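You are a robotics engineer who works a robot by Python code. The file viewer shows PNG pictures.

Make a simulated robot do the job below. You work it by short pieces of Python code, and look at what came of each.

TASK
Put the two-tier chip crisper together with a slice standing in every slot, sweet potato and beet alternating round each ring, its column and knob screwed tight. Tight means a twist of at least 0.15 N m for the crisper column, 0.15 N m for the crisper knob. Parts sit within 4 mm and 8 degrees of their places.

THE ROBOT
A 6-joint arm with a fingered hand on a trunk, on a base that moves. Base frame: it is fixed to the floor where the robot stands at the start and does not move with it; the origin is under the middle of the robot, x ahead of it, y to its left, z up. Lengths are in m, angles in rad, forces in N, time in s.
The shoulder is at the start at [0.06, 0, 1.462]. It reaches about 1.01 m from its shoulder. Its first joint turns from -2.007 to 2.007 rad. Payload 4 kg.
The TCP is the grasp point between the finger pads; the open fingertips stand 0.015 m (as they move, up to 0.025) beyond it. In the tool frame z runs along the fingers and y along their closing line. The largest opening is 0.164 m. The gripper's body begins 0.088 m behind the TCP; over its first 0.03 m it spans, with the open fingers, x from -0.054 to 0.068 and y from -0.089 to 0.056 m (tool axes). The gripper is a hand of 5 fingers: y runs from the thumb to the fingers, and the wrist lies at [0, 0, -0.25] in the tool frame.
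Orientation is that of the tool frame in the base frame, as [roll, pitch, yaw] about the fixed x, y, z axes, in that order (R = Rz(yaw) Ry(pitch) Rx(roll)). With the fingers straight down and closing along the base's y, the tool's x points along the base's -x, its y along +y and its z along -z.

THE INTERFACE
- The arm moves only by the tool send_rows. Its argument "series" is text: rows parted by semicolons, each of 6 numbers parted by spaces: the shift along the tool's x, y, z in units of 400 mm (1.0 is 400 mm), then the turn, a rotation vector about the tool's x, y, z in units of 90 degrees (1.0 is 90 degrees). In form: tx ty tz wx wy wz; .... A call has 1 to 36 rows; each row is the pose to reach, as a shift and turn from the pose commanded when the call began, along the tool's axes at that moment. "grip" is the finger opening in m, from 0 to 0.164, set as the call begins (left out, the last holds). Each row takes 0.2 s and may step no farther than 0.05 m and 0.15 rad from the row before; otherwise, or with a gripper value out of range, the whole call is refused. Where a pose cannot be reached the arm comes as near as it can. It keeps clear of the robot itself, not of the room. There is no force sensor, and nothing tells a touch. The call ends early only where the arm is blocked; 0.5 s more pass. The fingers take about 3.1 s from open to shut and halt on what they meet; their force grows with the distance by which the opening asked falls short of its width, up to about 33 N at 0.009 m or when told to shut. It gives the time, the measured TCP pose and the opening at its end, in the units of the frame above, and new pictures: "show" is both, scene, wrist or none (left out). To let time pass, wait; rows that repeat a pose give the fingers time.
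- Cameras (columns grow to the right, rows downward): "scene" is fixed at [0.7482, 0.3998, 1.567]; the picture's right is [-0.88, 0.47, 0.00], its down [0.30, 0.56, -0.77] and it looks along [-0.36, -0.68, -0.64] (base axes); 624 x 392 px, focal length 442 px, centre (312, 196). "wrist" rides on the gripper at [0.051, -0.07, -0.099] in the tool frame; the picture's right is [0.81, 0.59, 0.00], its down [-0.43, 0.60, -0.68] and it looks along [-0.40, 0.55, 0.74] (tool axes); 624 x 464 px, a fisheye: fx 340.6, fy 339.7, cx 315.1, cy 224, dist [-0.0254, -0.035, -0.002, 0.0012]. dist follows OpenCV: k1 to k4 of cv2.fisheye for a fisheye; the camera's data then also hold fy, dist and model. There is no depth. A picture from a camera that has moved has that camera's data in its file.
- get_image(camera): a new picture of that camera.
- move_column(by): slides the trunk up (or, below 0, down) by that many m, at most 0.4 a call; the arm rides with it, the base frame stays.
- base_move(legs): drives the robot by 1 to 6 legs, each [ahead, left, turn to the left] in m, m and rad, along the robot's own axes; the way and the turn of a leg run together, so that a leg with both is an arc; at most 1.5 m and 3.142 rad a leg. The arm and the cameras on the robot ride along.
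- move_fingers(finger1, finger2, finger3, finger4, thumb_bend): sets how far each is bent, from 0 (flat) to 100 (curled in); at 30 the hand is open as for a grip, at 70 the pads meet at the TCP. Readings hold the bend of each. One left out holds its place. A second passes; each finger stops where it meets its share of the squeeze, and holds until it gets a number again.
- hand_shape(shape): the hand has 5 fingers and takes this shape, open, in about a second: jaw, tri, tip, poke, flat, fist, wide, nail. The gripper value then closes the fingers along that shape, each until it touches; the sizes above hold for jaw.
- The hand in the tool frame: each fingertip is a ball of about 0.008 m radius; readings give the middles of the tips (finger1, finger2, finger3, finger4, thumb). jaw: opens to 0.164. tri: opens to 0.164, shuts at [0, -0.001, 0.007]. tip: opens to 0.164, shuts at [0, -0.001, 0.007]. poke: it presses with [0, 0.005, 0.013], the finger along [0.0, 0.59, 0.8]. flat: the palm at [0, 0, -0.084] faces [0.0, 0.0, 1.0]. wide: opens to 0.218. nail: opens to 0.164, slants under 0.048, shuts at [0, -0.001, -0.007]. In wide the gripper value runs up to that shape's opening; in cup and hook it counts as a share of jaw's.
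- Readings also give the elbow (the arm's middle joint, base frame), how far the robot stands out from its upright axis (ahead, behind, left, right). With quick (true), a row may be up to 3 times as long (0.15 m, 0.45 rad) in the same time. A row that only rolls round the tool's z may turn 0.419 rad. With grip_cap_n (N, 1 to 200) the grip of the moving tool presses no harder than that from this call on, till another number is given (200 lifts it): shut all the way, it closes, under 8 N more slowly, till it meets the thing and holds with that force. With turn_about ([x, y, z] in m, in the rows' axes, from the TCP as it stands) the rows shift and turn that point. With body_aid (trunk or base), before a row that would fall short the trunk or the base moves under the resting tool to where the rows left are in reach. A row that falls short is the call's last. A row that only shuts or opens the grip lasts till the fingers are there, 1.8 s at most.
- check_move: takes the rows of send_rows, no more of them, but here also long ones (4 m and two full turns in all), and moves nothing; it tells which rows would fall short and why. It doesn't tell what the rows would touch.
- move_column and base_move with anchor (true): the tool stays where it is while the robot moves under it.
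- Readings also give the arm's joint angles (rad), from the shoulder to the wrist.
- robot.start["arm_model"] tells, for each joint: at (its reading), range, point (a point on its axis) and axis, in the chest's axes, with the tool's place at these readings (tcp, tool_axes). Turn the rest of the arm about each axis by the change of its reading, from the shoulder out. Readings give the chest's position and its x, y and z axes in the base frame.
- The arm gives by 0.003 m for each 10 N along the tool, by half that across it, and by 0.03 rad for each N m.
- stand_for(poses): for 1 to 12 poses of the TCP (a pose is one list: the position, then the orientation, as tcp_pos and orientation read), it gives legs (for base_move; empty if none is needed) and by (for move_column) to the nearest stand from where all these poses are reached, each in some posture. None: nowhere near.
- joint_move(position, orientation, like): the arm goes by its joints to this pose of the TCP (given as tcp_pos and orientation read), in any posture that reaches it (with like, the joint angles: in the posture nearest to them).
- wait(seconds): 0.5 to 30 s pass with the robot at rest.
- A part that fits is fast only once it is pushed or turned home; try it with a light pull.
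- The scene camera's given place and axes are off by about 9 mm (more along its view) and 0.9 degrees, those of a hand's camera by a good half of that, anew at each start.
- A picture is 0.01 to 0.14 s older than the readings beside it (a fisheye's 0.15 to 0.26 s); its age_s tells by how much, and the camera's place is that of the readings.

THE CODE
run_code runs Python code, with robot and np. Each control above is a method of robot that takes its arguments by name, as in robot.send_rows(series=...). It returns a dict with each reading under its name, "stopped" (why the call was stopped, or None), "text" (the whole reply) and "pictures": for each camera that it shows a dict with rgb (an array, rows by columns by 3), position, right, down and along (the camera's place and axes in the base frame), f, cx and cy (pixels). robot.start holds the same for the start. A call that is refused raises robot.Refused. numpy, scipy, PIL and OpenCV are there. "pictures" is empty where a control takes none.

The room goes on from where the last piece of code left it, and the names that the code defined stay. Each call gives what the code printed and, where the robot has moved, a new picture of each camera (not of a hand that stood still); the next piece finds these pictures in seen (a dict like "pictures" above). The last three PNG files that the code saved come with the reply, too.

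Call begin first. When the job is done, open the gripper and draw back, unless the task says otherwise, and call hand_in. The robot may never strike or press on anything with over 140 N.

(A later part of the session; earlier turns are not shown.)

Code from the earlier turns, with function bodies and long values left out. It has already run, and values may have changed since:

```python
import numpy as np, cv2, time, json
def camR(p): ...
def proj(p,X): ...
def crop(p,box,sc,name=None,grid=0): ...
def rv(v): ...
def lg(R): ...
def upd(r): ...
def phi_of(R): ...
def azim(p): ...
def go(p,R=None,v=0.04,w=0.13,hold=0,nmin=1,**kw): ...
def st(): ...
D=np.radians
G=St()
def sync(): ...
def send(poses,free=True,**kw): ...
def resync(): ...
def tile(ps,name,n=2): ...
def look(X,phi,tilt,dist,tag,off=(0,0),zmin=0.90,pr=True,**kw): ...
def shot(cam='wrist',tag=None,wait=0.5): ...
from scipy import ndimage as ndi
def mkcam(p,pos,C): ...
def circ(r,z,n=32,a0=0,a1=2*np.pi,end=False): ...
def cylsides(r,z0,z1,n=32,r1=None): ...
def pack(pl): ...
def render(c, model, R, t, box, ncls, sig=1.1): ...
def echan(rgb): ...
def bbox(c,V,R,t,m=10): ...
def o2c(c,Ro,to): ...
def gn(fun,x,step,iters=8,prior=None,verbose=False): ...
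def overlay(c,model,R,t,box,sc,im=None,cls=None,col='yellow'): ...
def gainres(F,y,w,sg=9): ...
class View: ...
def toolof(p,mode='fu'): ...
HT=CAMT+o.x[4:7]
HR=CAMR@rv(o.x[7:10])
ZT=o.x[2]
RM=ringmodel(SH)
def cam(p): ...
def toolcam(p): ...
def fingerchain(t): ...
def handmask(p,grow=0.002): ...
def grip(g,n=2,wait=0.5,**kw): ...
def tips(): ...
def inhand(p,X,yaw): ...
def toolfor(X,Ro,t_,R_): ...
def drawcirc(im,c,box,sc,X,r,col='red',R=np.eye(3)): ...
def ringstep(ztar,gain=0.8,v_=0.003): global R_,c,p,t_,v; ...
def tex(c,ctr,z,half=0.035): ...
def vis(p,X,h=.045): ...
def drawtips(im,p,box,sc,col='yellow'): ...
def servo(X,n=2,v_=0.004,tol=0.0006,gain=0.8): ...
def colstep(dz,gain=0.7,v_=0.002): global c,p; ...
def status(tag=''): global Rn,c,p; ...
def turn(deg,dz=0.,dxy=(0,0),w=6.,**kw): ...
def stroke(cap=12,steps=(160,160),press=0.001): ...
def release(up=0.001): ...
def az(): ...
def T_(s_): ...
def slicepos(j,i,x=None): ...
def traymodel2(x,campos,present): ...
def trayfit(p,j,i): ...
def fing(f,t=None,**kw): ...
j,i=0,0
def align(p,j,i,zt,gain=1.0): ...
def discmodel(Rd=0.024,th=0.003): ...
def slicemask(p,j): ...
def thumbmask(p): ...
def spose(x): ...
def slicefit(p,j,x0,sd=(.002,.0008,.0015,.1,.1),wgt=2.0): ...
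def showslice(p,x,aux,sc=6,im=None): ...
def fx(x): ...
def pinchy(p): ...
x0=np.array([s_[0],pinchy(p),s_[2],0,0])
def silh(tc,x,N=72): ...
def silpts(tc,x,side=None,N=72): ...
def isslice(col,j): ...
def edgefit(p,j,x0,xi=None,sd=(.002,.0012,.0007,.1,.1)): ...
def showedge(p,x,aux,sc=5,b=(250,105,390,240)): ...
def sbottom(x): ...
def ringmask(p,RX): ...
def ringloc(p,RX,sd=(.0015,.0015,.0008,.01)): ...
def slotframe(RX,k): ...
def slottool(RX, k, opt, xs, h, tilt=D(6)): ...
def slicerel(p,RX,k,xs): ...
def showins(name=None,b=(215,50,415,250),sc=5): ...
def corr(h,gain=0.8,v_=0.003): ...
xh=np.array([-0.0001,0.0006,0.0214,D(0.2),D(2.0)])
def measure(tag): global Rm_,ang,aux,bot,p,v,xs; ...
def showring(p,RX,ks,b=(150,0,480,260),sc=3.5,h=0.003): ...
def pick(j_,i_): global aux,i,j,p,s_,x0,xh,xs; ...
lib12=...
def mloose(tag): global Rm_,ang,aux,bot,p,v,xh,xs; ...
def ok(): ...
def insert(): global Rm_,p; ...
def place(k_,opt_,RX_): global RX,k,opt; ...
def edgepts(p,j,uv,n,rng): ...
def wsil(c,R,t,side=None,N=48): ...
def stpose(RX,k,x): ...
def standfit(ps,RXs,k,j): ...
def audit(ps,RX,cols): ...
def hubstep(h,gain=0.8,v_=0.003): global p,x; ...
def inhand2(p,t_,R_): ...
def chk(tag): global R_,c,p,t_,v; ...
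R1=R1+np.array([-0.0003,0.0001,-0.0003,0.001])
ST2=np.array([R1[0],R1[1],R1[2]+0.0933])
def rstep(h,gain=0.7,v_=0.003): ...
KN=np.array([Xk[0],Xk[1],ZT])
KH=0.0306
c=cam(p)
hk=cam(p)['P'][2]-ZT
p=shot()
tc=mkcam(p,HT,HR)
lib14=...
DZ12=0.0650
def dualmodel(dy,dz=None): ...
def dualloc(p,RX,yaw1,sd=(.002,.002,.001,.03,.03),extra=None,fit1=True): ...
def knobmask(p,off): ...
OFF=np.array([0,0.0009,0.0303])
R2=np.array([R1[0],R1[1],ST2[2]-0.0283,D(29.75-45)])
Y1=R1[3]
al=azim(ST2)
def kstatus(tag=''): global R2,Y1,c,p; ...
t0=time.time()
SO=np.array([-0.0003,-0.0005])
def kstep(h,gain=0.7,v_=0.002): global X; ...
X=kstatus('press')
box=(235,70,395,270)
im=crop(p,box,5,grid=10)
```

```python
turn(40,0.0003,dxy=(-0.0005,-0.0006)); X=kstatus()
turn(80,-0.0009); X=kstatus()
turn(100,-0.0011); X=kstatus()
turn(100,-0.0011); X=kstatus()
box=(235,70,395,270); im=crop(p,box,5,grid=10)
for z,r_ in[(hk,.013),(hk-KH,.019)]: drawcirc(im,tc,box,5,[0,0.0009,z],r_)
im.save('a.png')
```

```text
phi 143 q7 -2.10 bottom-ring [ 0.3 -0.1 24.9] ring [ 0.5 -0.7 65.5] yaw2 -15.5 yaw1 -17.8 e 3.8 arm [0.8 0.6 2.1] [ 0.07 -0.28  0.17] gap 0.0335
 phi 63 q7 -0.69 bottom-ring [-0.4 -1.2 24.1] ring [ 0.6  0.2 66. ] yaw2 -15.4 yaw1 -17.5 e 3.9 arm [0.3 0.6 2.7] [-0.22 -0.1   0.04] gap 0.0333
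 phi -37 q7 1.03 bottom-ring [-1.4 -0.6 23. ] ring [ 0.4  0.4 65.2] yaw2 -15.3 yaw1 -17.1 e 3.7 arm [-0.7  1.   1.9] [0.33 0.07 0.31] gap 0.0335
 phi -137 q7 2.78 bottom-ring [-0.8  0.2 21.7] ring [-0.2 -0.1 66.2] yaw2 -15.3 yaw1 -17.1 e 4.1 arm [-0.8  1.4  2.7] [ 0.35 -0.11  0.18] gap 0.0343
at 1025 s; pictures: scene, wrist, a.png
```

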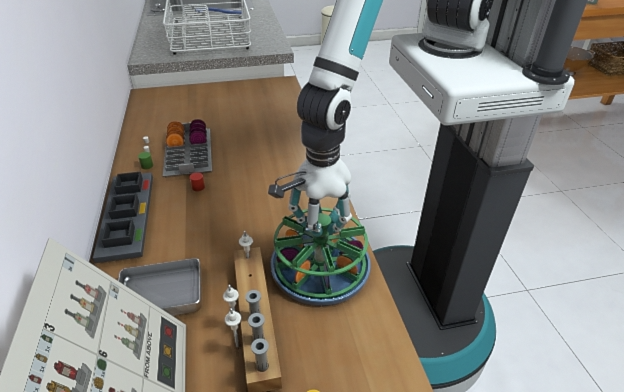

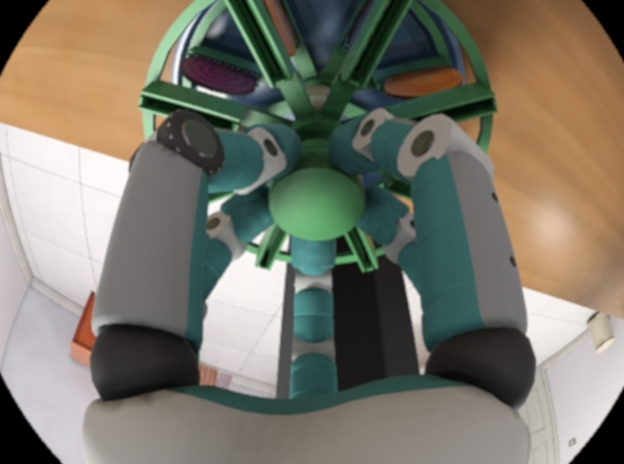

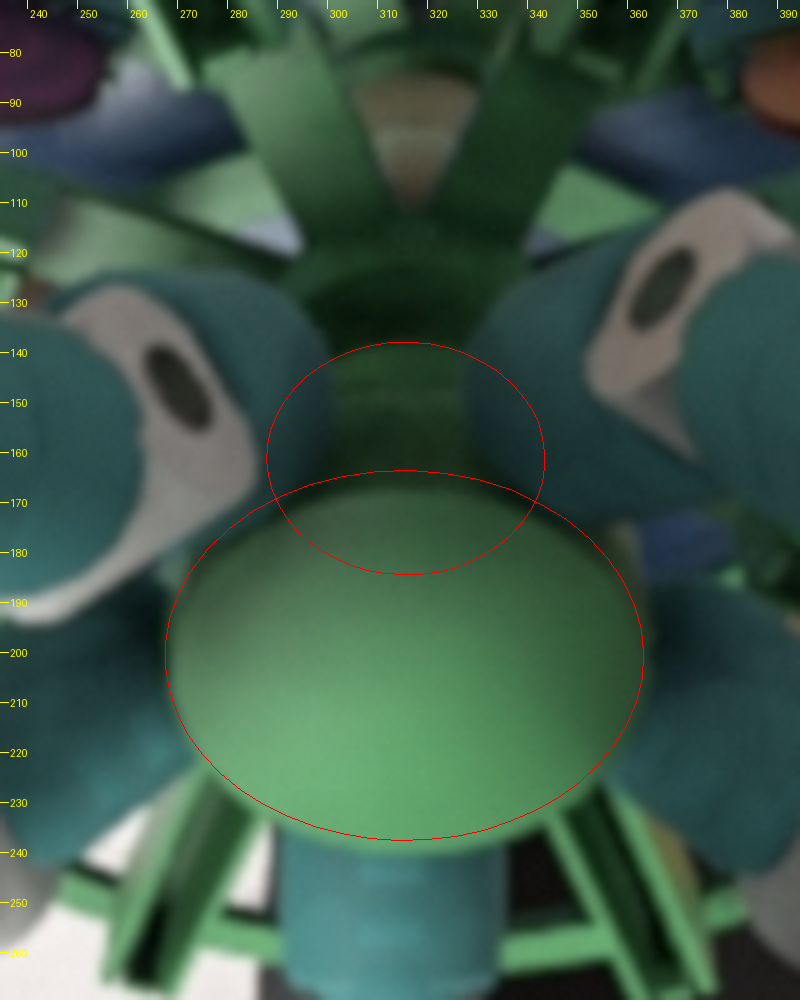

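```python
OFF=np.array([0,0.0005,0.0303])
def kstroke(cap=12,steps=(160,160),press=0.001):
    global X
    turn(-320,w=12); X=kstatus('back')
    go(G.cp+[-(X[0]-SO[0])*.7,-(X[1]-SO[1])*.7,0],v=0.002)
    grip(0.0,n=3,grip_cap_n=cap)
    for n,a in enumerate(steps):
        turn(a,-0.004*a/360-(press if n==0 else 0)); X=kstatus()
def krelease(up=0.001):
    go(G.cp+[0,0,up],v=0.002); grip(0.052,n=2)
krelease(0.0015); kstroke(); krelease(); kstroke(); krelease(); X=kstatus('open')
box=(235,70,395,270); im=crop(p,box,5,grid=10)
for z,r_ in[(hk,.013),(hk-KH,.019)]: drawcirc(im,tc,box,5,[0,0.0005,z],r_)
drawcirc(im,c,box,5,R2[:3]+[0,0,.0129],.0164,'yellow'); im.save('a.png')
```

```text
back phi -177 q7 -2.79 bottom-ring [-0.1 -0.4 21.2] ring [ 0.6  0.6 65.7] yaw2 -15.4 yaw1 -17.4 e 3.9 arm [0.4 1.3 0.2] [-0.08 -0.02 -0.02] gap 0.0518
 phi 23 q7 0.00 bottom-ring [-1.1 -0.7 18.8] ring [ 0.3 -0.2 65.6] yaw2 -15.3 yaw1 -17.5 e 4.3 arm [-0.6  0.4  0.5] [-0.13  0.19  0.09] gap 0.032
 phi -137 q7 2.81 bottom-ring [-0.6 -0.1 16.9] ring [-0.4 -0.3 66.2] yaw2 -15.3 yaw1 -17.2 e 4.0 arm [-1.1  0.9  1. ] [-0.15 -0.25 -0.29] gap 0.0314
back phi -177 q7 -2.79 bottom-ring [-0.8 -0.4 17.7] ring [ 0.7  0.6 65.9] yaw2 -15.4 yaw1 -17.4 e 3.9 arm [0.  1.4 0.4] [-0.13  0.13 -0.13] gap 0.0532
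 phi 23 q7 0.00 bottom-ring [-0.1 -0.1 15.3] ring [ 0.2 -0.1 66.4] yaw2 -15.4 yaw1 -17.6 e 4.1 arm [-0.1  1.1  1.3] [ 0.15  0.2  -0.33] gap 0.0344
 phi -137 q7 2.80 bottom-ring [-1.2 -1.1 13.4] ring [ 0.4  0.  65.7] yaw2 -15.3 yaw1 -17.3 e 4.0 arm [-1.   0.2  0.5] [-0.03  0.14 -0.32] gap 0.0344
open phi -137 q7 2.80 bottom-ring [ 0.  -0.6 13.4] ring [ 0.7  0.  66. ] yaw2 -15.3 yaw1 -17.2 e 4.2 arm [ 0.5  0.7 -0.2] [ 0.02  0.06 -0.09] gap 0.0526
at 1080 s; pictures: scene, wrist, a.png
```

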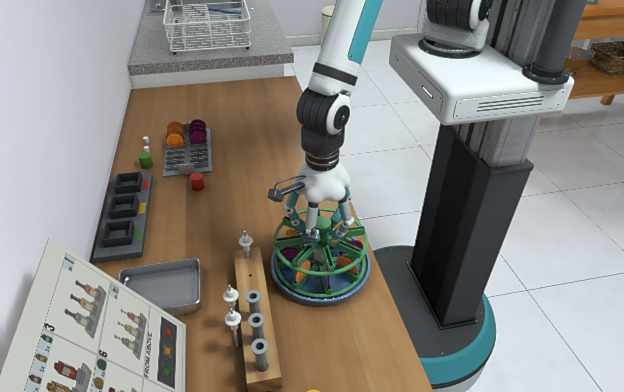

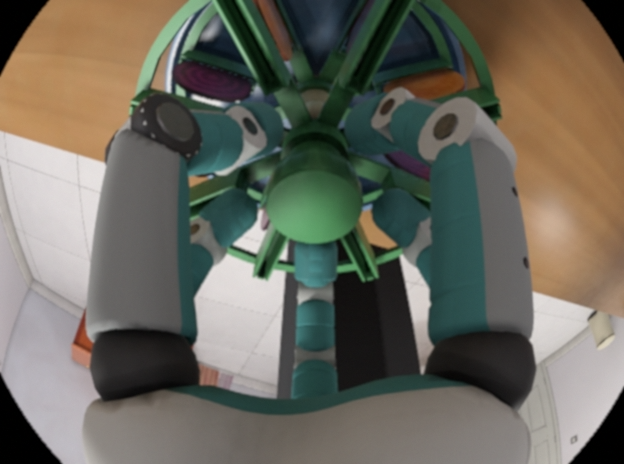

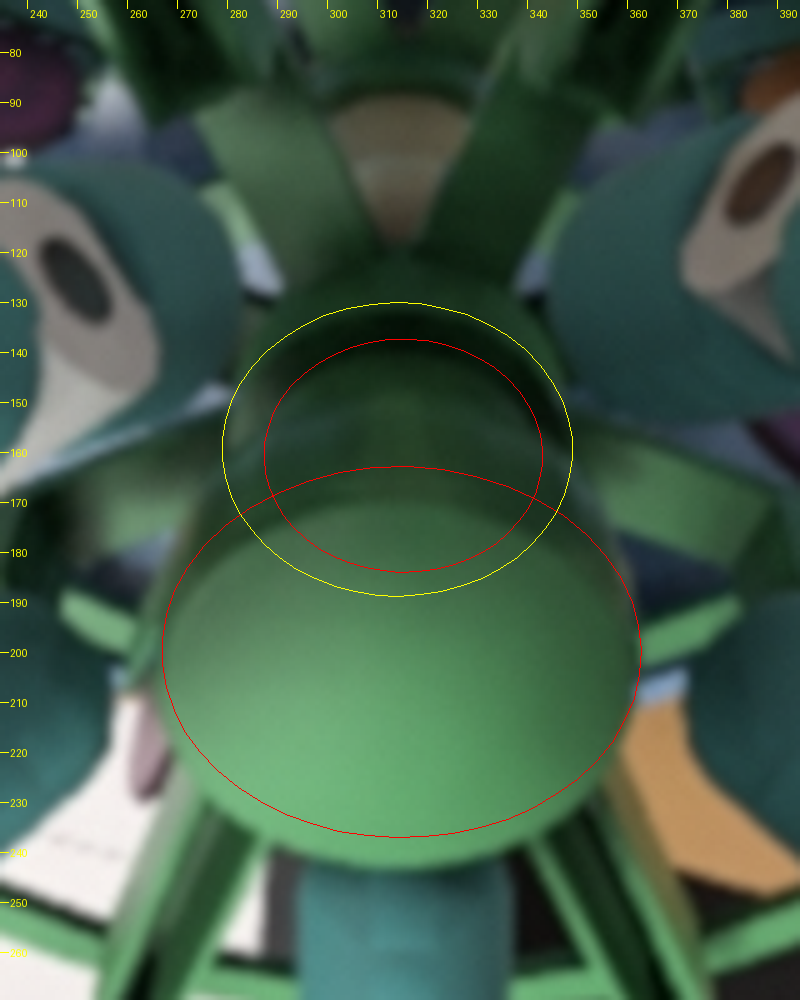

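```python
def twist(p): return np.degrees(lg(toolof(p)[1]@p['cR'].T))[2]
go(G.cp+[0,0,0.002],v=0.002)
turn(-320,w=12); X=kstatus('back')
go(G.cp+[-(X[0]-SO[0])*.7,-(X[1]-SO[1])*.7,0],v=0.002)
grip(0.0,n=3,grip_cap_n=20); X=kstatus('grip'); print(az()); TK=[p]; tot=0
for a in[30,30,20,15,10,10,10,10,10,10]:
    turn(a,-0.004*a/360-(0.0015 if tot==0 else 0),w=4); tot+=a; X=kstatus(str(tot)); print('    ',az()); TK.append(p)
    if twist(p)>0.45 or np.degrees(Y1)<-18.6: break
```

```text
back phi -177 q7 -2.79 bottom-ring [-0.4 -1.3 15.1] ring [ 1.2 -0.2 65.7] yaw2 -15.3 yaw1 -17.3 e 4.2 arm [ 0.3 -0.3 -0.8] [ 0.06 -0.35  0.18] gap 0.0526
grip phi -177 q7 -2.79 bottom-ring [ 0.2 -0.2 14.5] ring [ 0.7 -0.2 64.9] yaw2 -15.2 yaw1 -17.3 e 4.2 arm [ 0.4  0.2 -2.2] [ 0.14 -0.24  0.12] gap 0.0323
(array([ 1., -3.,  0., -2., -1.]), np.float64(-0.9))
30 phi 153 q7 -2.26 bottom-ring [ 0.1 -0.5 13.9] ring [ 0.6 -0.4 65.2] yaw2 -15.5 yaw1 -17.6 e 4.2 arm [ 0.3 -0.2 -0.6] [-0.12 -0.13 -0.15] gap 0.0323
     (array([ 1., -1., -1., -2., -1.]), np.float64(-0.6))
60 phi 123 q7 -1.74 bottom-ring [-0.2 -1.1 13.7] ring [ 1.3 -0.4 65. ] yaw2 -15.3 yaw1 -18.0 e 3.9 arm [ 0.9 -0.7 -0.7] [-0.14  0.13  0.01] gap 0.0322
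     (array([ 1., -1., -4., -2., -1.]), np.float64(-1.3))
80 phi 103 q7 -1.40 bottom-ring [-0.5 -1.1 13.4] ring [-0.1 -0.5 64.9] yaw2 -15.3 yaw1 -17.7 e 4.1 arm [-0.8 -0.9 -0.8] [0.08 0.19 0.1 ] gap 0.0322
     (array([ 1., -1.,  1., -2., -1.]), np.float64(-0.3))
95 phi 88 q7 -1.14 bottom-ring [-0.8 -1.6 13.5] ring [ 0.3 -0.4 64.9] yaw2 -15.2 yaw1 -17.5 e 3.7 arm [-0.7 -1.2 -0.6] [-0.2   0.25  0.28] gap 0.0321
     (array([ 2., -1.,  1., -2., -1.]), np.float64(0.0))
105 phi 78 q7 -0.95 bottom-ring [-1.  -1.6 13.3] ring [-0.3 -0.8 65.7] yaw2 -15.3 yaw1 -17.9 e 4.2 arm [-1.5 -1.6  0.1] [-0.15  0.08  0.03] gap 0.0323
     (array([ 2., -1.,  1., -2., -1.]), np.float64(-0.1))
115 phi 68 q7 -0.79 bottom-ring [-1.3 -1.3 13.2] ring [-0.2 -1.1 65.7] yaw2 -15.2 yaw1 -17.5 e 4.3 arm [-1.6 -1.6  0.2] [-0.21  0.39  0.16] gap 0.0323
     (array([ 2., -1.,  2., -2., -0.]), np.float64(0.1))
125 phi 58 q7 -0.61 bottom-ring [-1.4 -1.1 13.1] ring [-0.  -0.4 66. ] yaw2 -15.6 yaw1 -17.6 e 4.1 arm [-1.7 -0.8  0.4] [0.12 0.15 0.05] gap 0.0325
     (array([ 1., -1., -1., -2., -0.]), np.float64(-0.5))
135 phi 48 q7 -0.44 bottom-ring [-1.5 -1.2 13.2] ring [ 0.7 -0.  65.8] yaw2 -15.9 yaw1 -17.5 e 4.2 arm [-1.2 -0.5  0.4] [-0.13  0.    0.38] gap 0.0325
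     (array([ 1., -2., -2., -4., -0.]), np.float64(-1.5))
145 phi 39 q7 -0.27 bottom-ring [-1.5 -1.1 13.1] ring [ 0.4  0.6 65.4] yaw2 -16.1 yaw1 -17.6 e 4.2 arm [-1.4  0.2  0.1] [-0.1   0.05  0.7 ] gap 0.0321
     (array([ 1., -3., -5., -4., -0.]), np.float64(-2.2))
at 1106 s; pictures: scene, wrist
```

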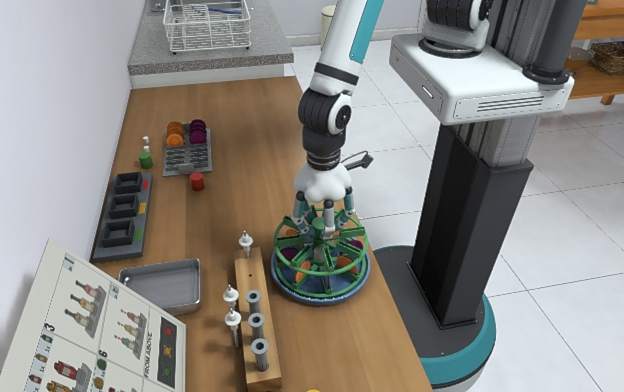

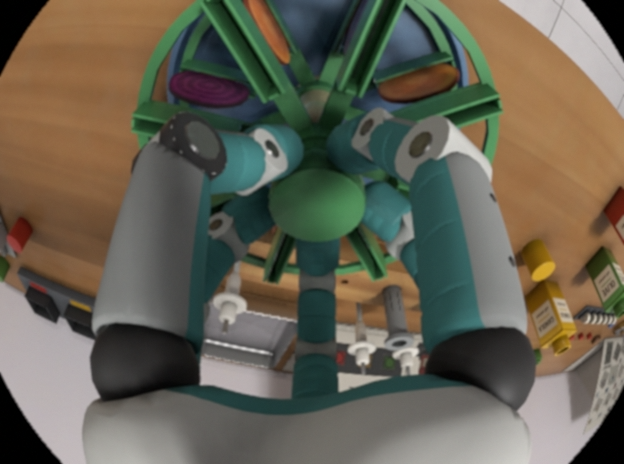

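```python
for a in[4,4]:
    turn(a,-0.0008,w=2); tot+=a; X=kstatus(str(tot)); print('    ',az(),np.degrees(lg(toolof(p,'rd')[1]@G.cR.T)).round(2), np.degrees(lg(toolof(p,'cam')[1]@G.cR.T)).round(2)); TK.append(p)
    if twist(p)>0.95 or np.degrees(Y1)<-19: break
```

```text
149 phi 35 q7 -0.20 bottom-ring [-1.5 -0.8 13.2] ring [-0.   0.  65.1] yaw2 -16.4 yaw1 -17.7 e 4.1 arm [-1.6 -0.   0.7] [-0.17  0.42  0.74] gap 0.0317
     (array([ 1., -3., -1., -4., -0.]), np.float64(-1.4)) [-0.13  0.3   0.73] [-0.2   0.54  0.75]
153 phi 31 q7 -0.14 bottom-ring [-1.6 -0.8 13.1] ring [ 0.3 -0.8 65.7] yaw2 -17.3 yaw1 -18.3 e 4.1 arm [-1.5 -0.9  1.9] [-0.09  0.21  0.9 ] gap 0.0322
     (array([ 1., -3., -1., -4., -0.]), np.float64(-1.4)) [-0.05  0.08  0.89] [-0.13  0.35  0.9 ]
at 1109 s; pictures: scene, wrist
```

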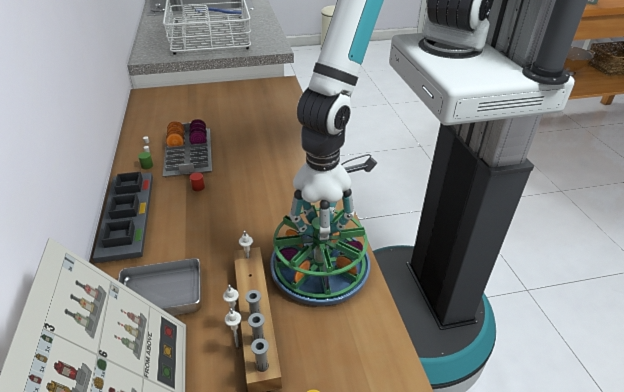

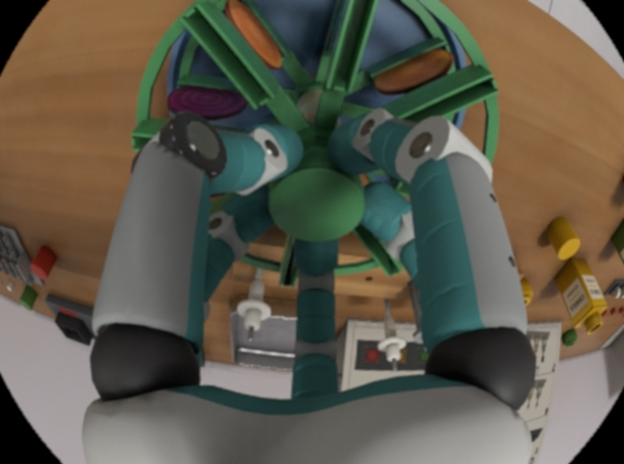

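```python
go(G.cp+[0,0,0.001],v=0.002); grip(0.056,n=2); X=kstatus('open')
go(G.cp+[0,0,0.03],v=0.005); go([G.cp[0],G.cp[1],1.09],v=0.02); upd(robot.hand_shape(shape='wide'))
r=upd(robot.base_move(legs=[[0,-0.15,-0.015]])); print(r['robot x, y, heading'])
p=shot(); P,R=toolof(p); sync(); G.cp,G.cR=P.copy(),R.copy()
G.posts=[(R2[2]+.0129,R2[2]+.029,.013),(R2[2]+.027,R2[2]+.044,.019)]
ps=[look(R2[:3]+[0,0,.0],D(f_),0,0.22,'M%d'%n,off=(0,-0.2),zmin=1.01,v=0.02) for n,f_ in enumerate([30,100,160])]
xs_=[]
for q in ps:
    x,y1,e=dualloc(q,R2,Y1); xs_.append(np.r_[x,y1]); print(x,np.degrees([x[3],y1]),e)
    c=cam(q); v=View(c,*o2c(c,rv([0,0,x[3]]),x[:3]),ringmask(q,x),RM); v.fit(RM); print('   tilt',np.degrees(lg(camR(c)@v.R)))
m_=np.mean(xs_,0); R2=m_[:4]; Y1=m_[4]; ims=[]
for q in ps:
    c=cam(q); u=proj(c,R2[:3]+[0,0,.02])[0].astype(int); b=(u[0]-45,u[1]-55,u[0]+45,u[1]+65); im=crop(c,b,5)
    for z,r_ in[(.0129,.013),(.0129+KH,.019)]: drawcirc(im,c,b,5,R2[:3]+[0,0,z],r_)
    ims.append(im)
tile(ims,'a.png',3); resync()
```

```text
open phi 30 q7 -0.12 bottom-ring [-0.7 -0.9 12.1] ring [ 0.6  0.4 64.8] yaw2 -17.1 yaw1 -18.3 e 4.2 arm [-0.3  0.2 -0.9] [-0.03  0.16 -0.05] gap 0.0563
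[-0.106, -0.483, -0.282]
M0 d 0.220 e [-2.4 -0.8  0.7] [-0.02  0.03 -0.08] cam [-2.3 -0.4  2.2] [-0.02  0.28 -0.09] [-0.93  0.7   0.    1.7   0.    0.74  0.12]
M1 d 0.220 e [-1.5 -0.9  0.1] [-0.26 -0.05 -0.23] cam [0.3 0.3 0.2] [-0.45 -0.06 -0.11] [-0.87  0.7   0.    1.7  -0.01  0.74 -1.15]
M2 d 0.220 e [ 0.4 -0.5  0.7] [-0.15  0.09  0.16] cam [ 1.7  2.  -0.1] [-0.3  -0.12  0.24] [-0.85  0.76  0.    1.6   0.    0.78 -2.23]
[ 0.4323 -0.1624  0.9244 -0.2963] [-16.9784 -18.1232] 3.7853558
   tilt [  0.0107  -0.0089 -16.9924]
[ 0.4321 -0.1628  0.924  -0.2985] [-17.1057 -18.6985] 3.8943844
   tilt [ -0.0146  -0.0703 -17.1179]
[ 0.4327 -0.1632  0.9248 -0.2974] [-17.04   -18.8162] 4.3154187
   tilt [ -0.0887  -0.0525 -17.0367]
resync n 3 t [-1.1 -0.6  0.4] rot [-0.18  0.01  0.15] res sd [1.22 0.16 0.31 0.1  0.09 0.22]
at 1127 s; pictures: scene, wrist, a.png
```

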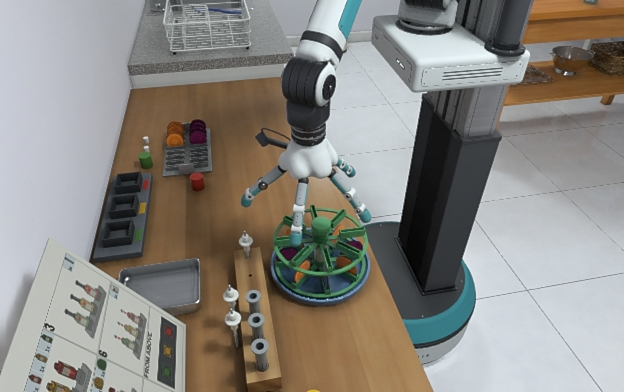

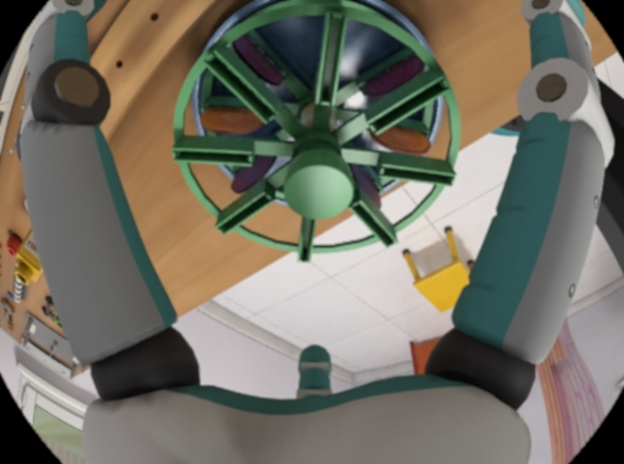

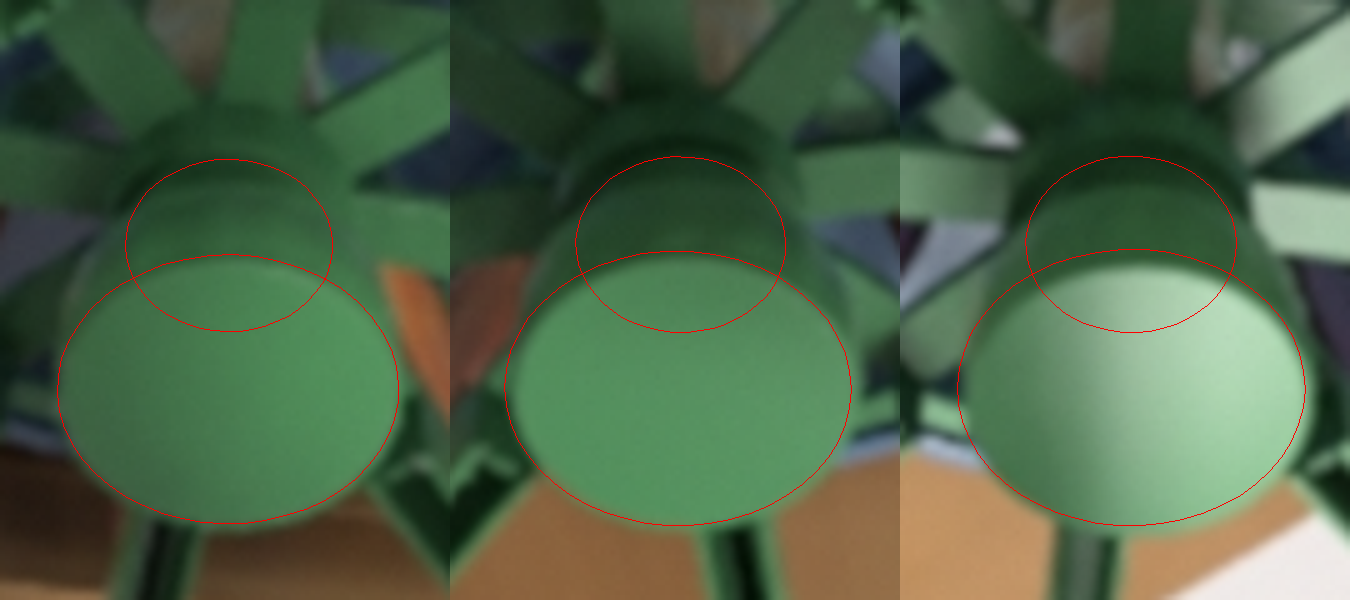

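```python
_ringloc1=ringloc
def ringloc(p,RX,sd=None):
    if RX[2]<0.9: return _ringloc1(p,RX)
    x,y1,e=dualloc(p,RX,RX[3]+DY12,sd=(.0015,.0015,.0008,.01,.01),fit1=False); return x,e,None
DY12=Y1-R2[3]; DZ12=R2[2]-0.8587
lib12=lib12.replace("G.posts[-1][1]+0.075","G.posts[-1][1]+0.085"); exec(lib12)
go([0.45,-0.30,1.06],D(60)); go([0.50,-0.50,1.04],D(-60))
upd(robot.hand_shape(shape='tip')); grip(0.03,grip_cap_n=10); grip(0.014); T_('tip')
pick(1,4); place(0,1,R2); tile(G.im,'a.png',3); st()
```

```text
tip 1140.5 tip [0.0, 66.0, 67.0, 0.0, 67.0] gap 0.0127 tips [[113.7, -35.8, -11.4], [8.9, 11.6, 7.3], [-8.6, 12.3, 7.3], [-111.5, -36.9, -11.0], [-0.4, -14.5, 7.0]]
tray [-0.6  0.4] e 0.129 slice in tool [-1.2 -0.1 42.8]
tray [-0.5  0.7] e 0.129 slice in tool [ 1.2 -0.7 38.6]
tray [-0.1  0. ] e 0.152 slice in tool [ 1.9 -1.9 21.7]
tray [-0.3 -0.6] e 0.114 slice in tool [ 1.8 -1.2 21.7]
in hand x 1.8 y 0.9 z 21.7 lean 0.0 yaw 0.0 -> x 1.9 y 0.8 z 21.5 lean 3.7 yaw -1.8 e 0.33 n 49 tips [[5.8, 9.0, 6.7], [-5.0, 7.7, 8.1], [0.0, -6.5, 5.0]] [-18. -18.]
hover | x 2.1 y 0.7 z 21.5 lean 3.6 yaw -0.4 e 0.26 n 39 | ring [-0.9  0.1  0.2] 0.1 | r,t,h [-0.3  2.3 20.1] [-0.1 -1.7]
fix | x 1.8 y 0.2 z 21.4 lean 5.2 yaw -0.4 e 0.29 n 39 | ring [-0.5  0.1 -0.2] 0.1 | r,t,h [-0.1  1.3 19.8] [ 1.4 -1.9]
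fix | x 1.7 y 0.2 z 21.5 lean 4.1 yaw -0.5 e 0.33 n 41 | ring [-0.5  0.8  0.3] 0.2 | r,t,h [-0.8 -0.4 20.5] [ 0.4 -1.8]
in | x 1.9 y 0.4 z 21.7 lean 3.2 yaw -0.4 e 0.55 n 38 | ring [-0.6  0.7 -0.1] -0.0 e 4.6 | r,t,h [ 0.5  0.7 11.5] [ 0.3 -1.7] arm [ 0.2  2.9 -0.6]
down | x 2.3 y 0.1 z 20.6 lean 4.2 yaw -0.9 e 0.37 n 30 | ring [-0.7 -0.2 -1. ] -0.0 e 4.8 | r,t,h [ 1.3 -0.4  3.7] [ 0.4 -1.6] arm [ 0.9  0.9 -1.1]
t 1178.8 p [ 0.497  -0.1833  1.0396] phi -108.8 e_mm [0.9 0.8 0.6] e_deg [ 0.02  0.02 -0.19] gap 0.1087 q [-0.78  0.91  0.    1.24  0.06  1.13  2.37]
at 1179 s; pictures: scene, wrist, a.png
```

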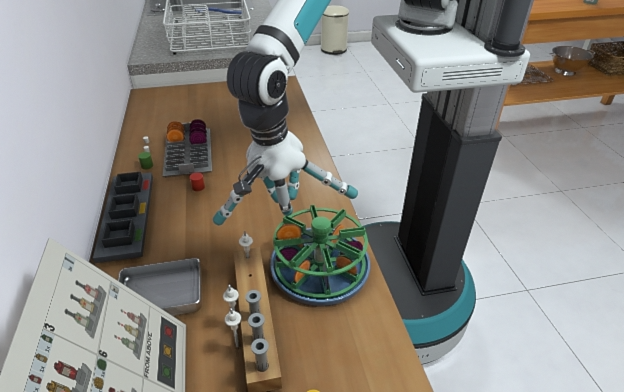

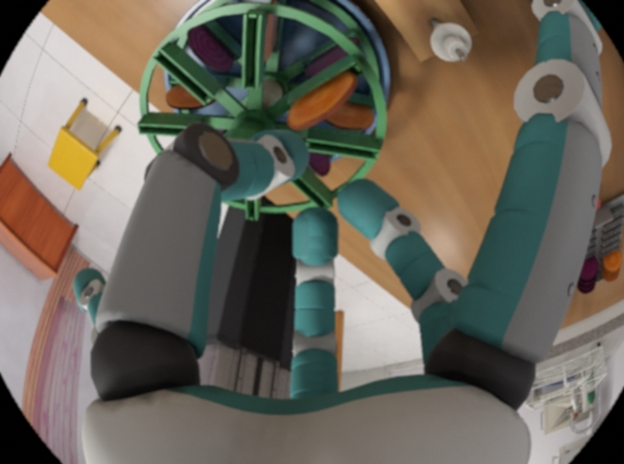

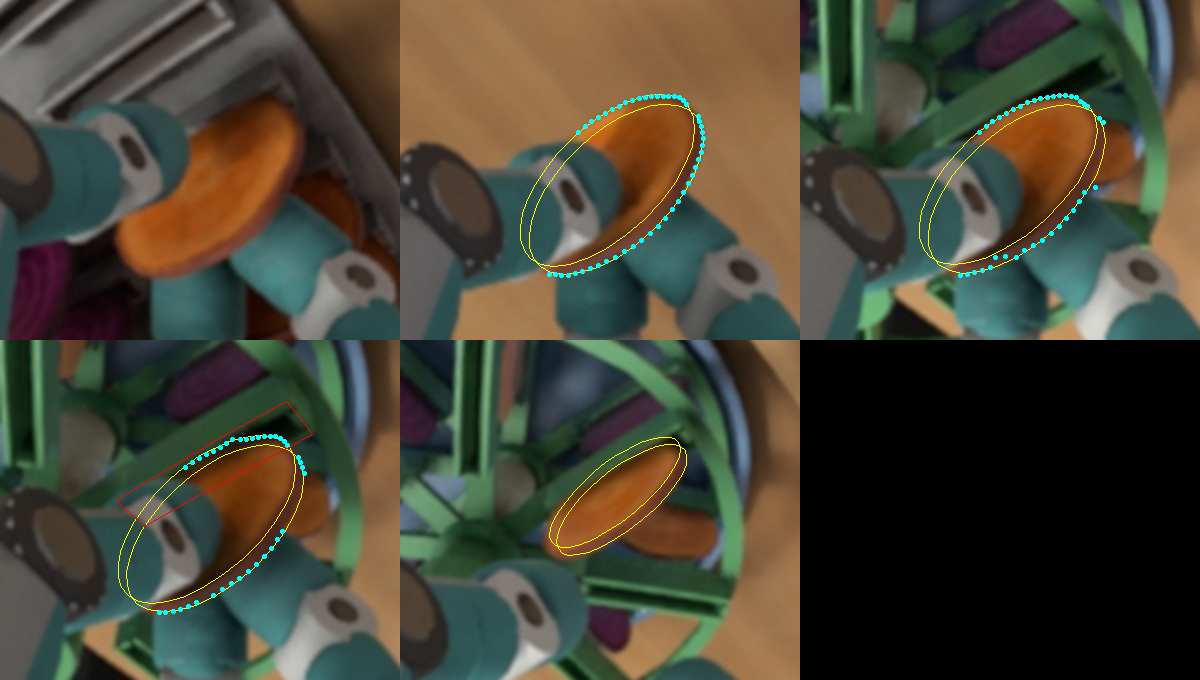

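```python
lib12=lib12.replace("len(aux[2])>=36","len(aux[2])>=30"); exec(lib12)
t0=time.time(); pick(0,4); place(1,1,R2); tile(G.im,'a.png',3); print(time.time()-t0); st()
pick(1,5); place(2,1,R2); tile(G.im,'b.png',3); print(time.time()-t0); st()
```

```text
tray [-0.4  1.1] e 0.122 slice in tool [ 0.3  1.9 41.9]
tray [-0.6 -0.1] e 0.124 slice in tool [ 0.2 -1.9 40.6]
tray [ 0.2 -0. ] e 0.124 slice in tool [ 0.6 -1.4 22.3]
tray [ 0.2 -0.3] e 0.112 slice in tool [ 0.7 -1.2 22.2]
in hand x 0.7 y 1.1 z 22.2 lean 0.0 yaw 0.0 -> x 0.4 y 1.3 z 21.9 lean 6.9 yaw 0.1 e 0.45 n 49 tips [[5.8, 8.8, 8.1], [-6.8, 8.1, 7.4], [0.3, -6.2, 6.7]] [-18. -18.]
hover | x 0.5 y 1.4 z 21.8 lean 7.4 yaw 0.3 e 0.47 n 45 | ring [-0.6 -0.1 -0.2] -0.0 | r,t,h [ 2.5  2.7 21.5] [ 0.9 -0.4]
fix | x 0.4 y 1.4 z 21.8 lean 7.1 yaw 0.3 e 0.37 n 44 | ring [-0.6 -0.2  0.1] 0.1 | r,t,h [ 1.3  0.2 20.3] [ 0.6 -0.4]
in | x 0.8 y 1.3 z 21.6 lean 7.0 yaw -0.1 e 0.41 n 40 | ring [ 0.1 -0.4 -1.1] 0.0 e 5.0 | r,t,h [ 0.4  0.1 11.1] [ 0.6 -0.3] arm [ 1.5  2.4 -0.7]
down | x 0.6 y 1.3 z 21.6 lean 7.0 yaw 0.2 e 0.50 n 25 | ring [ 0.2 -0.1 -1.5] 0.1 e 4.7 | r,t,h [-0.1 -0.7  3.5] [ 0.6 -0.3] arm [ 1.7  2.  -1.1]
71.66024565696716
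t 1214.2 p [ 0.4904 -0.1318  1.039 ] phi -61.5 e_mm [-0.1  0.1  0.9] e_deg [ 0.43 -0.08 -0.06] gap 0.1086 q [-0.92  0.98  0.    1.11 -0.1   1.2   1.75]
tray [-0.2 -0.5] e 0.109 slice in tool [-0.9  0.4 42.7]
tray [-1.1  0.9] e 0.114 slice in tool [ 0.1 -0.  40.2]
tray [-0.7 -0.3] e 0.111 slice in tool [ 0.3 -1.4 40.4]
tray [-0.6  0.4] e 0.146 slice in tool [ 1.4 -1.6 21.3]
tray [-0.9 -0.2] e 0.123 slice in tool [ 1.3 -1.1 21.3]
in hand x 1.3 y 0.8 z 21.3 lean 0.0 yaw 0.0 -> x 2.3 y 1.1 z 21.1 lean 1.9 yaw 0.4 e 0.38 n 48 tips [[7.2, 8.9, 6.6], [-6.1, 8.4, 8.0], [0.5, -7.1, 6.4]] [-18. -18.]
hover | x 2.3 y 0.7 z 20.7 lean 7.0 yaw 1.1 e 0.30 n 46 | ring [-0.4 -0.7 -0.3] 0.1 | r,t,h [ 1.   3.3 22.6] [ 5.3 -1.9]
fix | x 2.1 y 0.5 z 20.8 lean 5.7 yaw 1.5 e 0.38 n 47 | ring [-0.3  0.7 -0.1] 0.0 | r,t,h [ 1.7 -0.5 21.8] [-1.2 -0.1]
fix | x 2.2 y 0.8 z 20.8 lean 8.5 yaw 1.5 e 0.29 n 49 | ring [-0.3  0.3 -0.3] 0.1 | r,t,h [ 0.8  1.5 19.9] [ 1.5 -0.5]
fix | x 2.2 y 0.3 z 20.8 lean 4.6 yaw 1.4 e 0.35 n 47 | ring [-0.6  0.3 -0.3] 0.1 | r,t,h [-0.4 -1.6 19.3] [-2.4  0.1]
fix | x 2.3 y 0.8 z 21.0 lean 4.4 yaw 1.3 e 0.41 n 46 | ring [-0.  -0.1  0.3] 0.1 | r,t,h [ 0.5 -2.6 21.9] [-0.2 -0.3]
fix | x 2.3 y 0.8 z 20.8 lean 7.5 yaw 1.4 e 0.33 n 49 | ring [-0.6 -0.2 -0.7] 0.0 | r,t,h [-0.3  1.6 19.8] [ 2.9 -0.8]
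Traceback (most recent call last):
  File "code99", line 4, in <module>
    pick(1,5); place(2,1,R2); tile(G.im,'b.png',3); print(time.time()-t0); st()
               ~~~~~^^^^^^^^
AssertionError: not lined up
at 1255 s; pictures: scene, wrist, a.png
```

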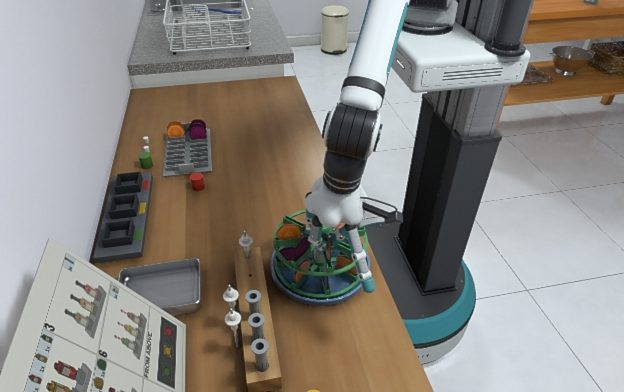

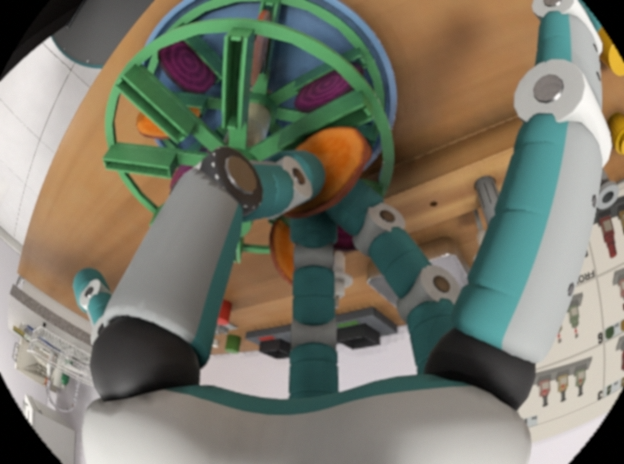

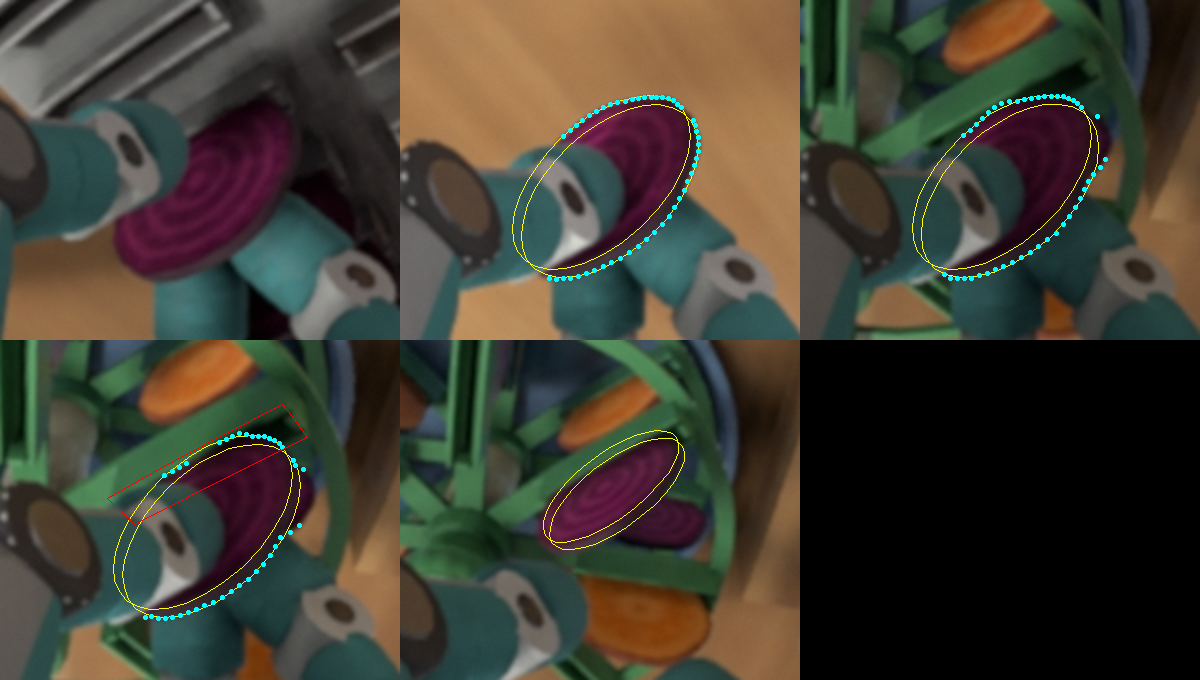

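```python
L=[]
for n in range(8):
    p=shot(); x_,e,aux=edgefit(p,j,np.array([x0[0],pinchy(p),x0[2],0,0]),xh); L.append(x_); print(G.r['time_s'],fx(x_),'e %.2f'%e,(sbottom(x_)*1000).round(1),(p['tips'][[1,2,4]]*1000).round(1).tolist())
```

```text
1255.3 x 2.4 y 1.1 z 21.1 lean 4.5 yaw 1.6 e 0.40 [ 2.4 -1.9 45.2] [[7.2, 9.0, 6.8], [-6.1, 8.1, 8.6], [-0.4, -6.5, 6.5]]
1255.8 x 2.4 y 0.2 z 20.8 lean 3.7 yaw 2.0 e 0.37 [ 2.4 -2.1 44.9] [[6.1, 7.4, 6.2], [-6.5, 6.4, 8.2], [-0.4, -8.7, 6.3]]
1256.5 x 2.3 y 0.8 z 20.9 lean 5.7 yaw 1.7 e 0.44 [ 2.4 -3.  45. ] [[6.1, 7.4, 6.2], [-6.0, 7.6, 7.8], [-0.3, -6.9, 5.4]]
1257.0 x 2.5 y 1.2 z 21.1 lean 2.6 yaw 1.8 e 0.32 [ 2.6 -0.4 45.3] [[6.9, 9.2, 7.9], [-6.0, 7.6, 7.8], [-0.2, -6.9, 8.3]]
1257.5 x 2.3 y 0.3 z 21.0 lean 4.4 yaw 1.7 e 0.48 [ 2.3 -2.6 45.1] [[7.0, 8.5, 5.6], [-5.8, 7.0, 8.1], [0.5, -7.6, 5.4]]
1258.0 x 2.3 y 0.8 z 20.9 lean 5.5 yaw 1.7 e 0.45 [ 2.4 -2.8 45. ] [[5.8, 6.9, 6.8], [-5.4, 7.7, 8.4], [0.8, -6.6, 6.4]]
1258.5 x 2.5 y 1.3 z 21.1 lean 2.4 yaw 1.8 e 0.32 [ 2.5 -0.2 45.3] [[5.7, 8.8, 7.1], [-5.4, 7.7, 8.4], [-0.1, -6.8, 5.6]]
1259.0 x 2.3 y 0.8 z 20.7 lean 8.3 yaw 1.5 e 0.32 [ 2.3 -4.6 44.5] [[5.7, 8.5, 6.3], [-6.2, 6.9, 7.9], [0.1, -8.0, 6.1]]
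at 1259 s; pictures: scene, wrist
```

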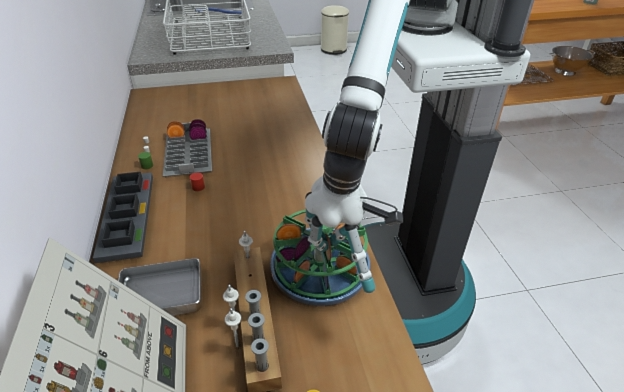

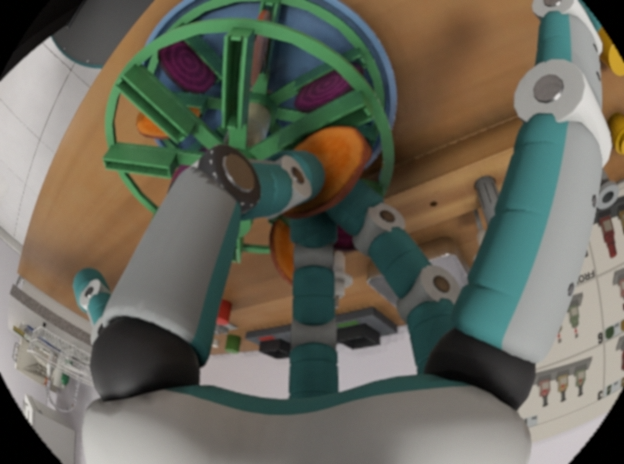

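```python
send([(G.cp,G.cR)]*2,grip_cap_n=14)
def sample(n_=6):
    global p
    L=[]
    for n in range(n_):
        p=shot(); x_,e,aux=edgefit(p,j,np.array([x0[0],pinchy(p),x0[2],0,0]),xh); L.append(x_); print(G.r['time_s'],fx(x_),'e %.2f'%e,(sbottom(x_)*1000).round(1),(p['tips'][[1,2,4]]*1000).round(1).tolist())
    return np.array(L)
L=sample(7)
```

```text
1260.8 x 2.3 y 1.2 z 21.0 lean 7.9 yaw 1.2 e 0.36 [ 2.3 -3.9 44.8] [[5.9, 8.7, 7.1], [-6.1, 7.9, 8.2], [-0.1, -6.3, 7.0]]
1261.3 x 2.3 y 0.4 z 20.9 lean 5.2 yaw 1.9 e 0.45 [ 2.3 -3.  44.9] [[5.6, 8.4, 5.5], [-5.7, 6.7, 7.6], [0.3, -8.0, 5.6]]
1262.3 x 2.4 y 1.8 z 21.2 lean 3.9 yaw 1.4 e 0.31 [ 2.5 -0.7 45.3] [[5.4, 9.1, 6.6], [-6.2, 9.0, 8.2], [0.7, -6.0, 6.5]]
1262.8 x 2.3 y -0.0 z 20.9 lean 3.0 yaw 2.0 e 0.38 [ 2.3 -1.9 45. ] [[6.1, 8.1, 5.7], [-6.4, 7.3, 8.3], [-0.8, -9.1, 4.5]]
1263.3 x 2.3 y 1.3 z 21.1 lean 6.1 yaw 1.6 e 0.42 [ 2.4 -2.7 45. ] [[6.1, 9.2, 7.7], [-5.7, 8.6, 7.6], [0.0, -6.0, 6.9]]
1263.8 x 2.3 y 0.9 z 20.8 lean 6.0 yaw 1.8 e 0.42 [ 2.4 -3.  44.8] [[5.8, 7.7, 7.0], [-5.7, 8.6, 7.6], [-0.5, -8.1, 6.5]]
1265.0 x 2.5 y 1.9 z 21.1 lean 3.3 yaw 1.7 e 0.29 [ 2.5 -0.3 45.3] [[5.9, 8.7, 7.6], [-5.7, 8.6, 8.2], [-0.2, -6.0, 7.2]]
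at 1265 s; pictures: scene, wrist
```

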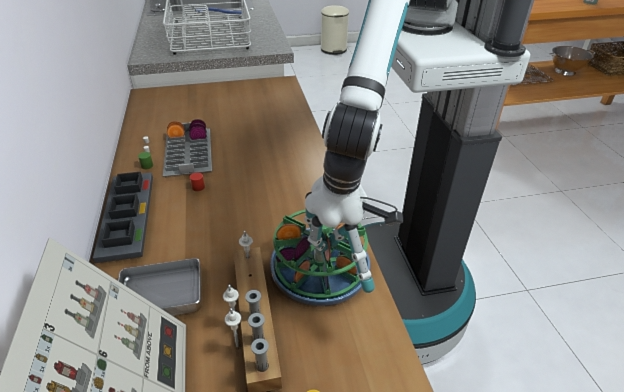

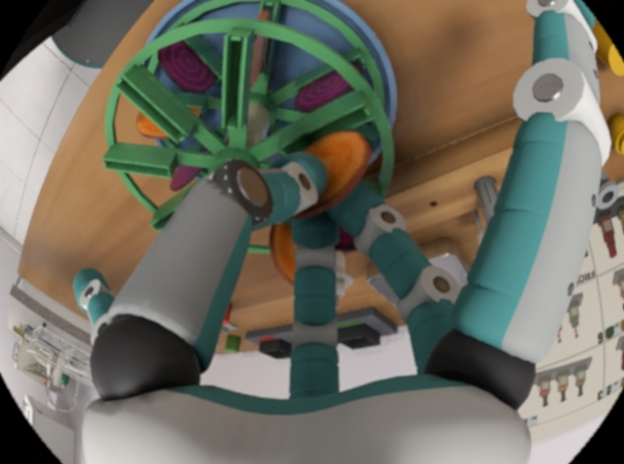

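```python
send([(G.cp,G.cR)]*1,grip_cap_n=10)
xh=np.array([0.0024,0.0009,0.021,D(4.8),D(1.7)])
measure('mean')
for n in range(3):
    if abs(bot[1])<0.0006 and abs(bot[0])<0.0013: break
    corr(0.0195,0.7); measure('fix')
corr(0.0135,0.3,0.0007); measure('in'); G.im=G.im[:2]+[showins(None,(215,80,415,250),2)]; ok(); showins('a.png')
```

```text
mean | x 2.2 y 1.3 z 20.9 lean 3.6 yaw 2.4 e 0.81 n 44 | ring [-0.6 -0.2 -0.8] 0.1 e 4.5 | r,t,h [-0.2 -0.5 19.5] [ 0.2 -0.7] arm [ 0.8  1.2 -0.3]
in | x 2.2 y 1.0 z 21.2 lean 4.0 yaw 2.0 e 0.44 n 50 | ring [-0.2 -0.2 -0.3] 0.1 e 4.8 | r,t,h [ 0.2  0.7 14.2] [ 0.1 -0.8] arm [0.2 1.8 1. ]
at 1269 s; pictures: scene, wrist, a.png
```

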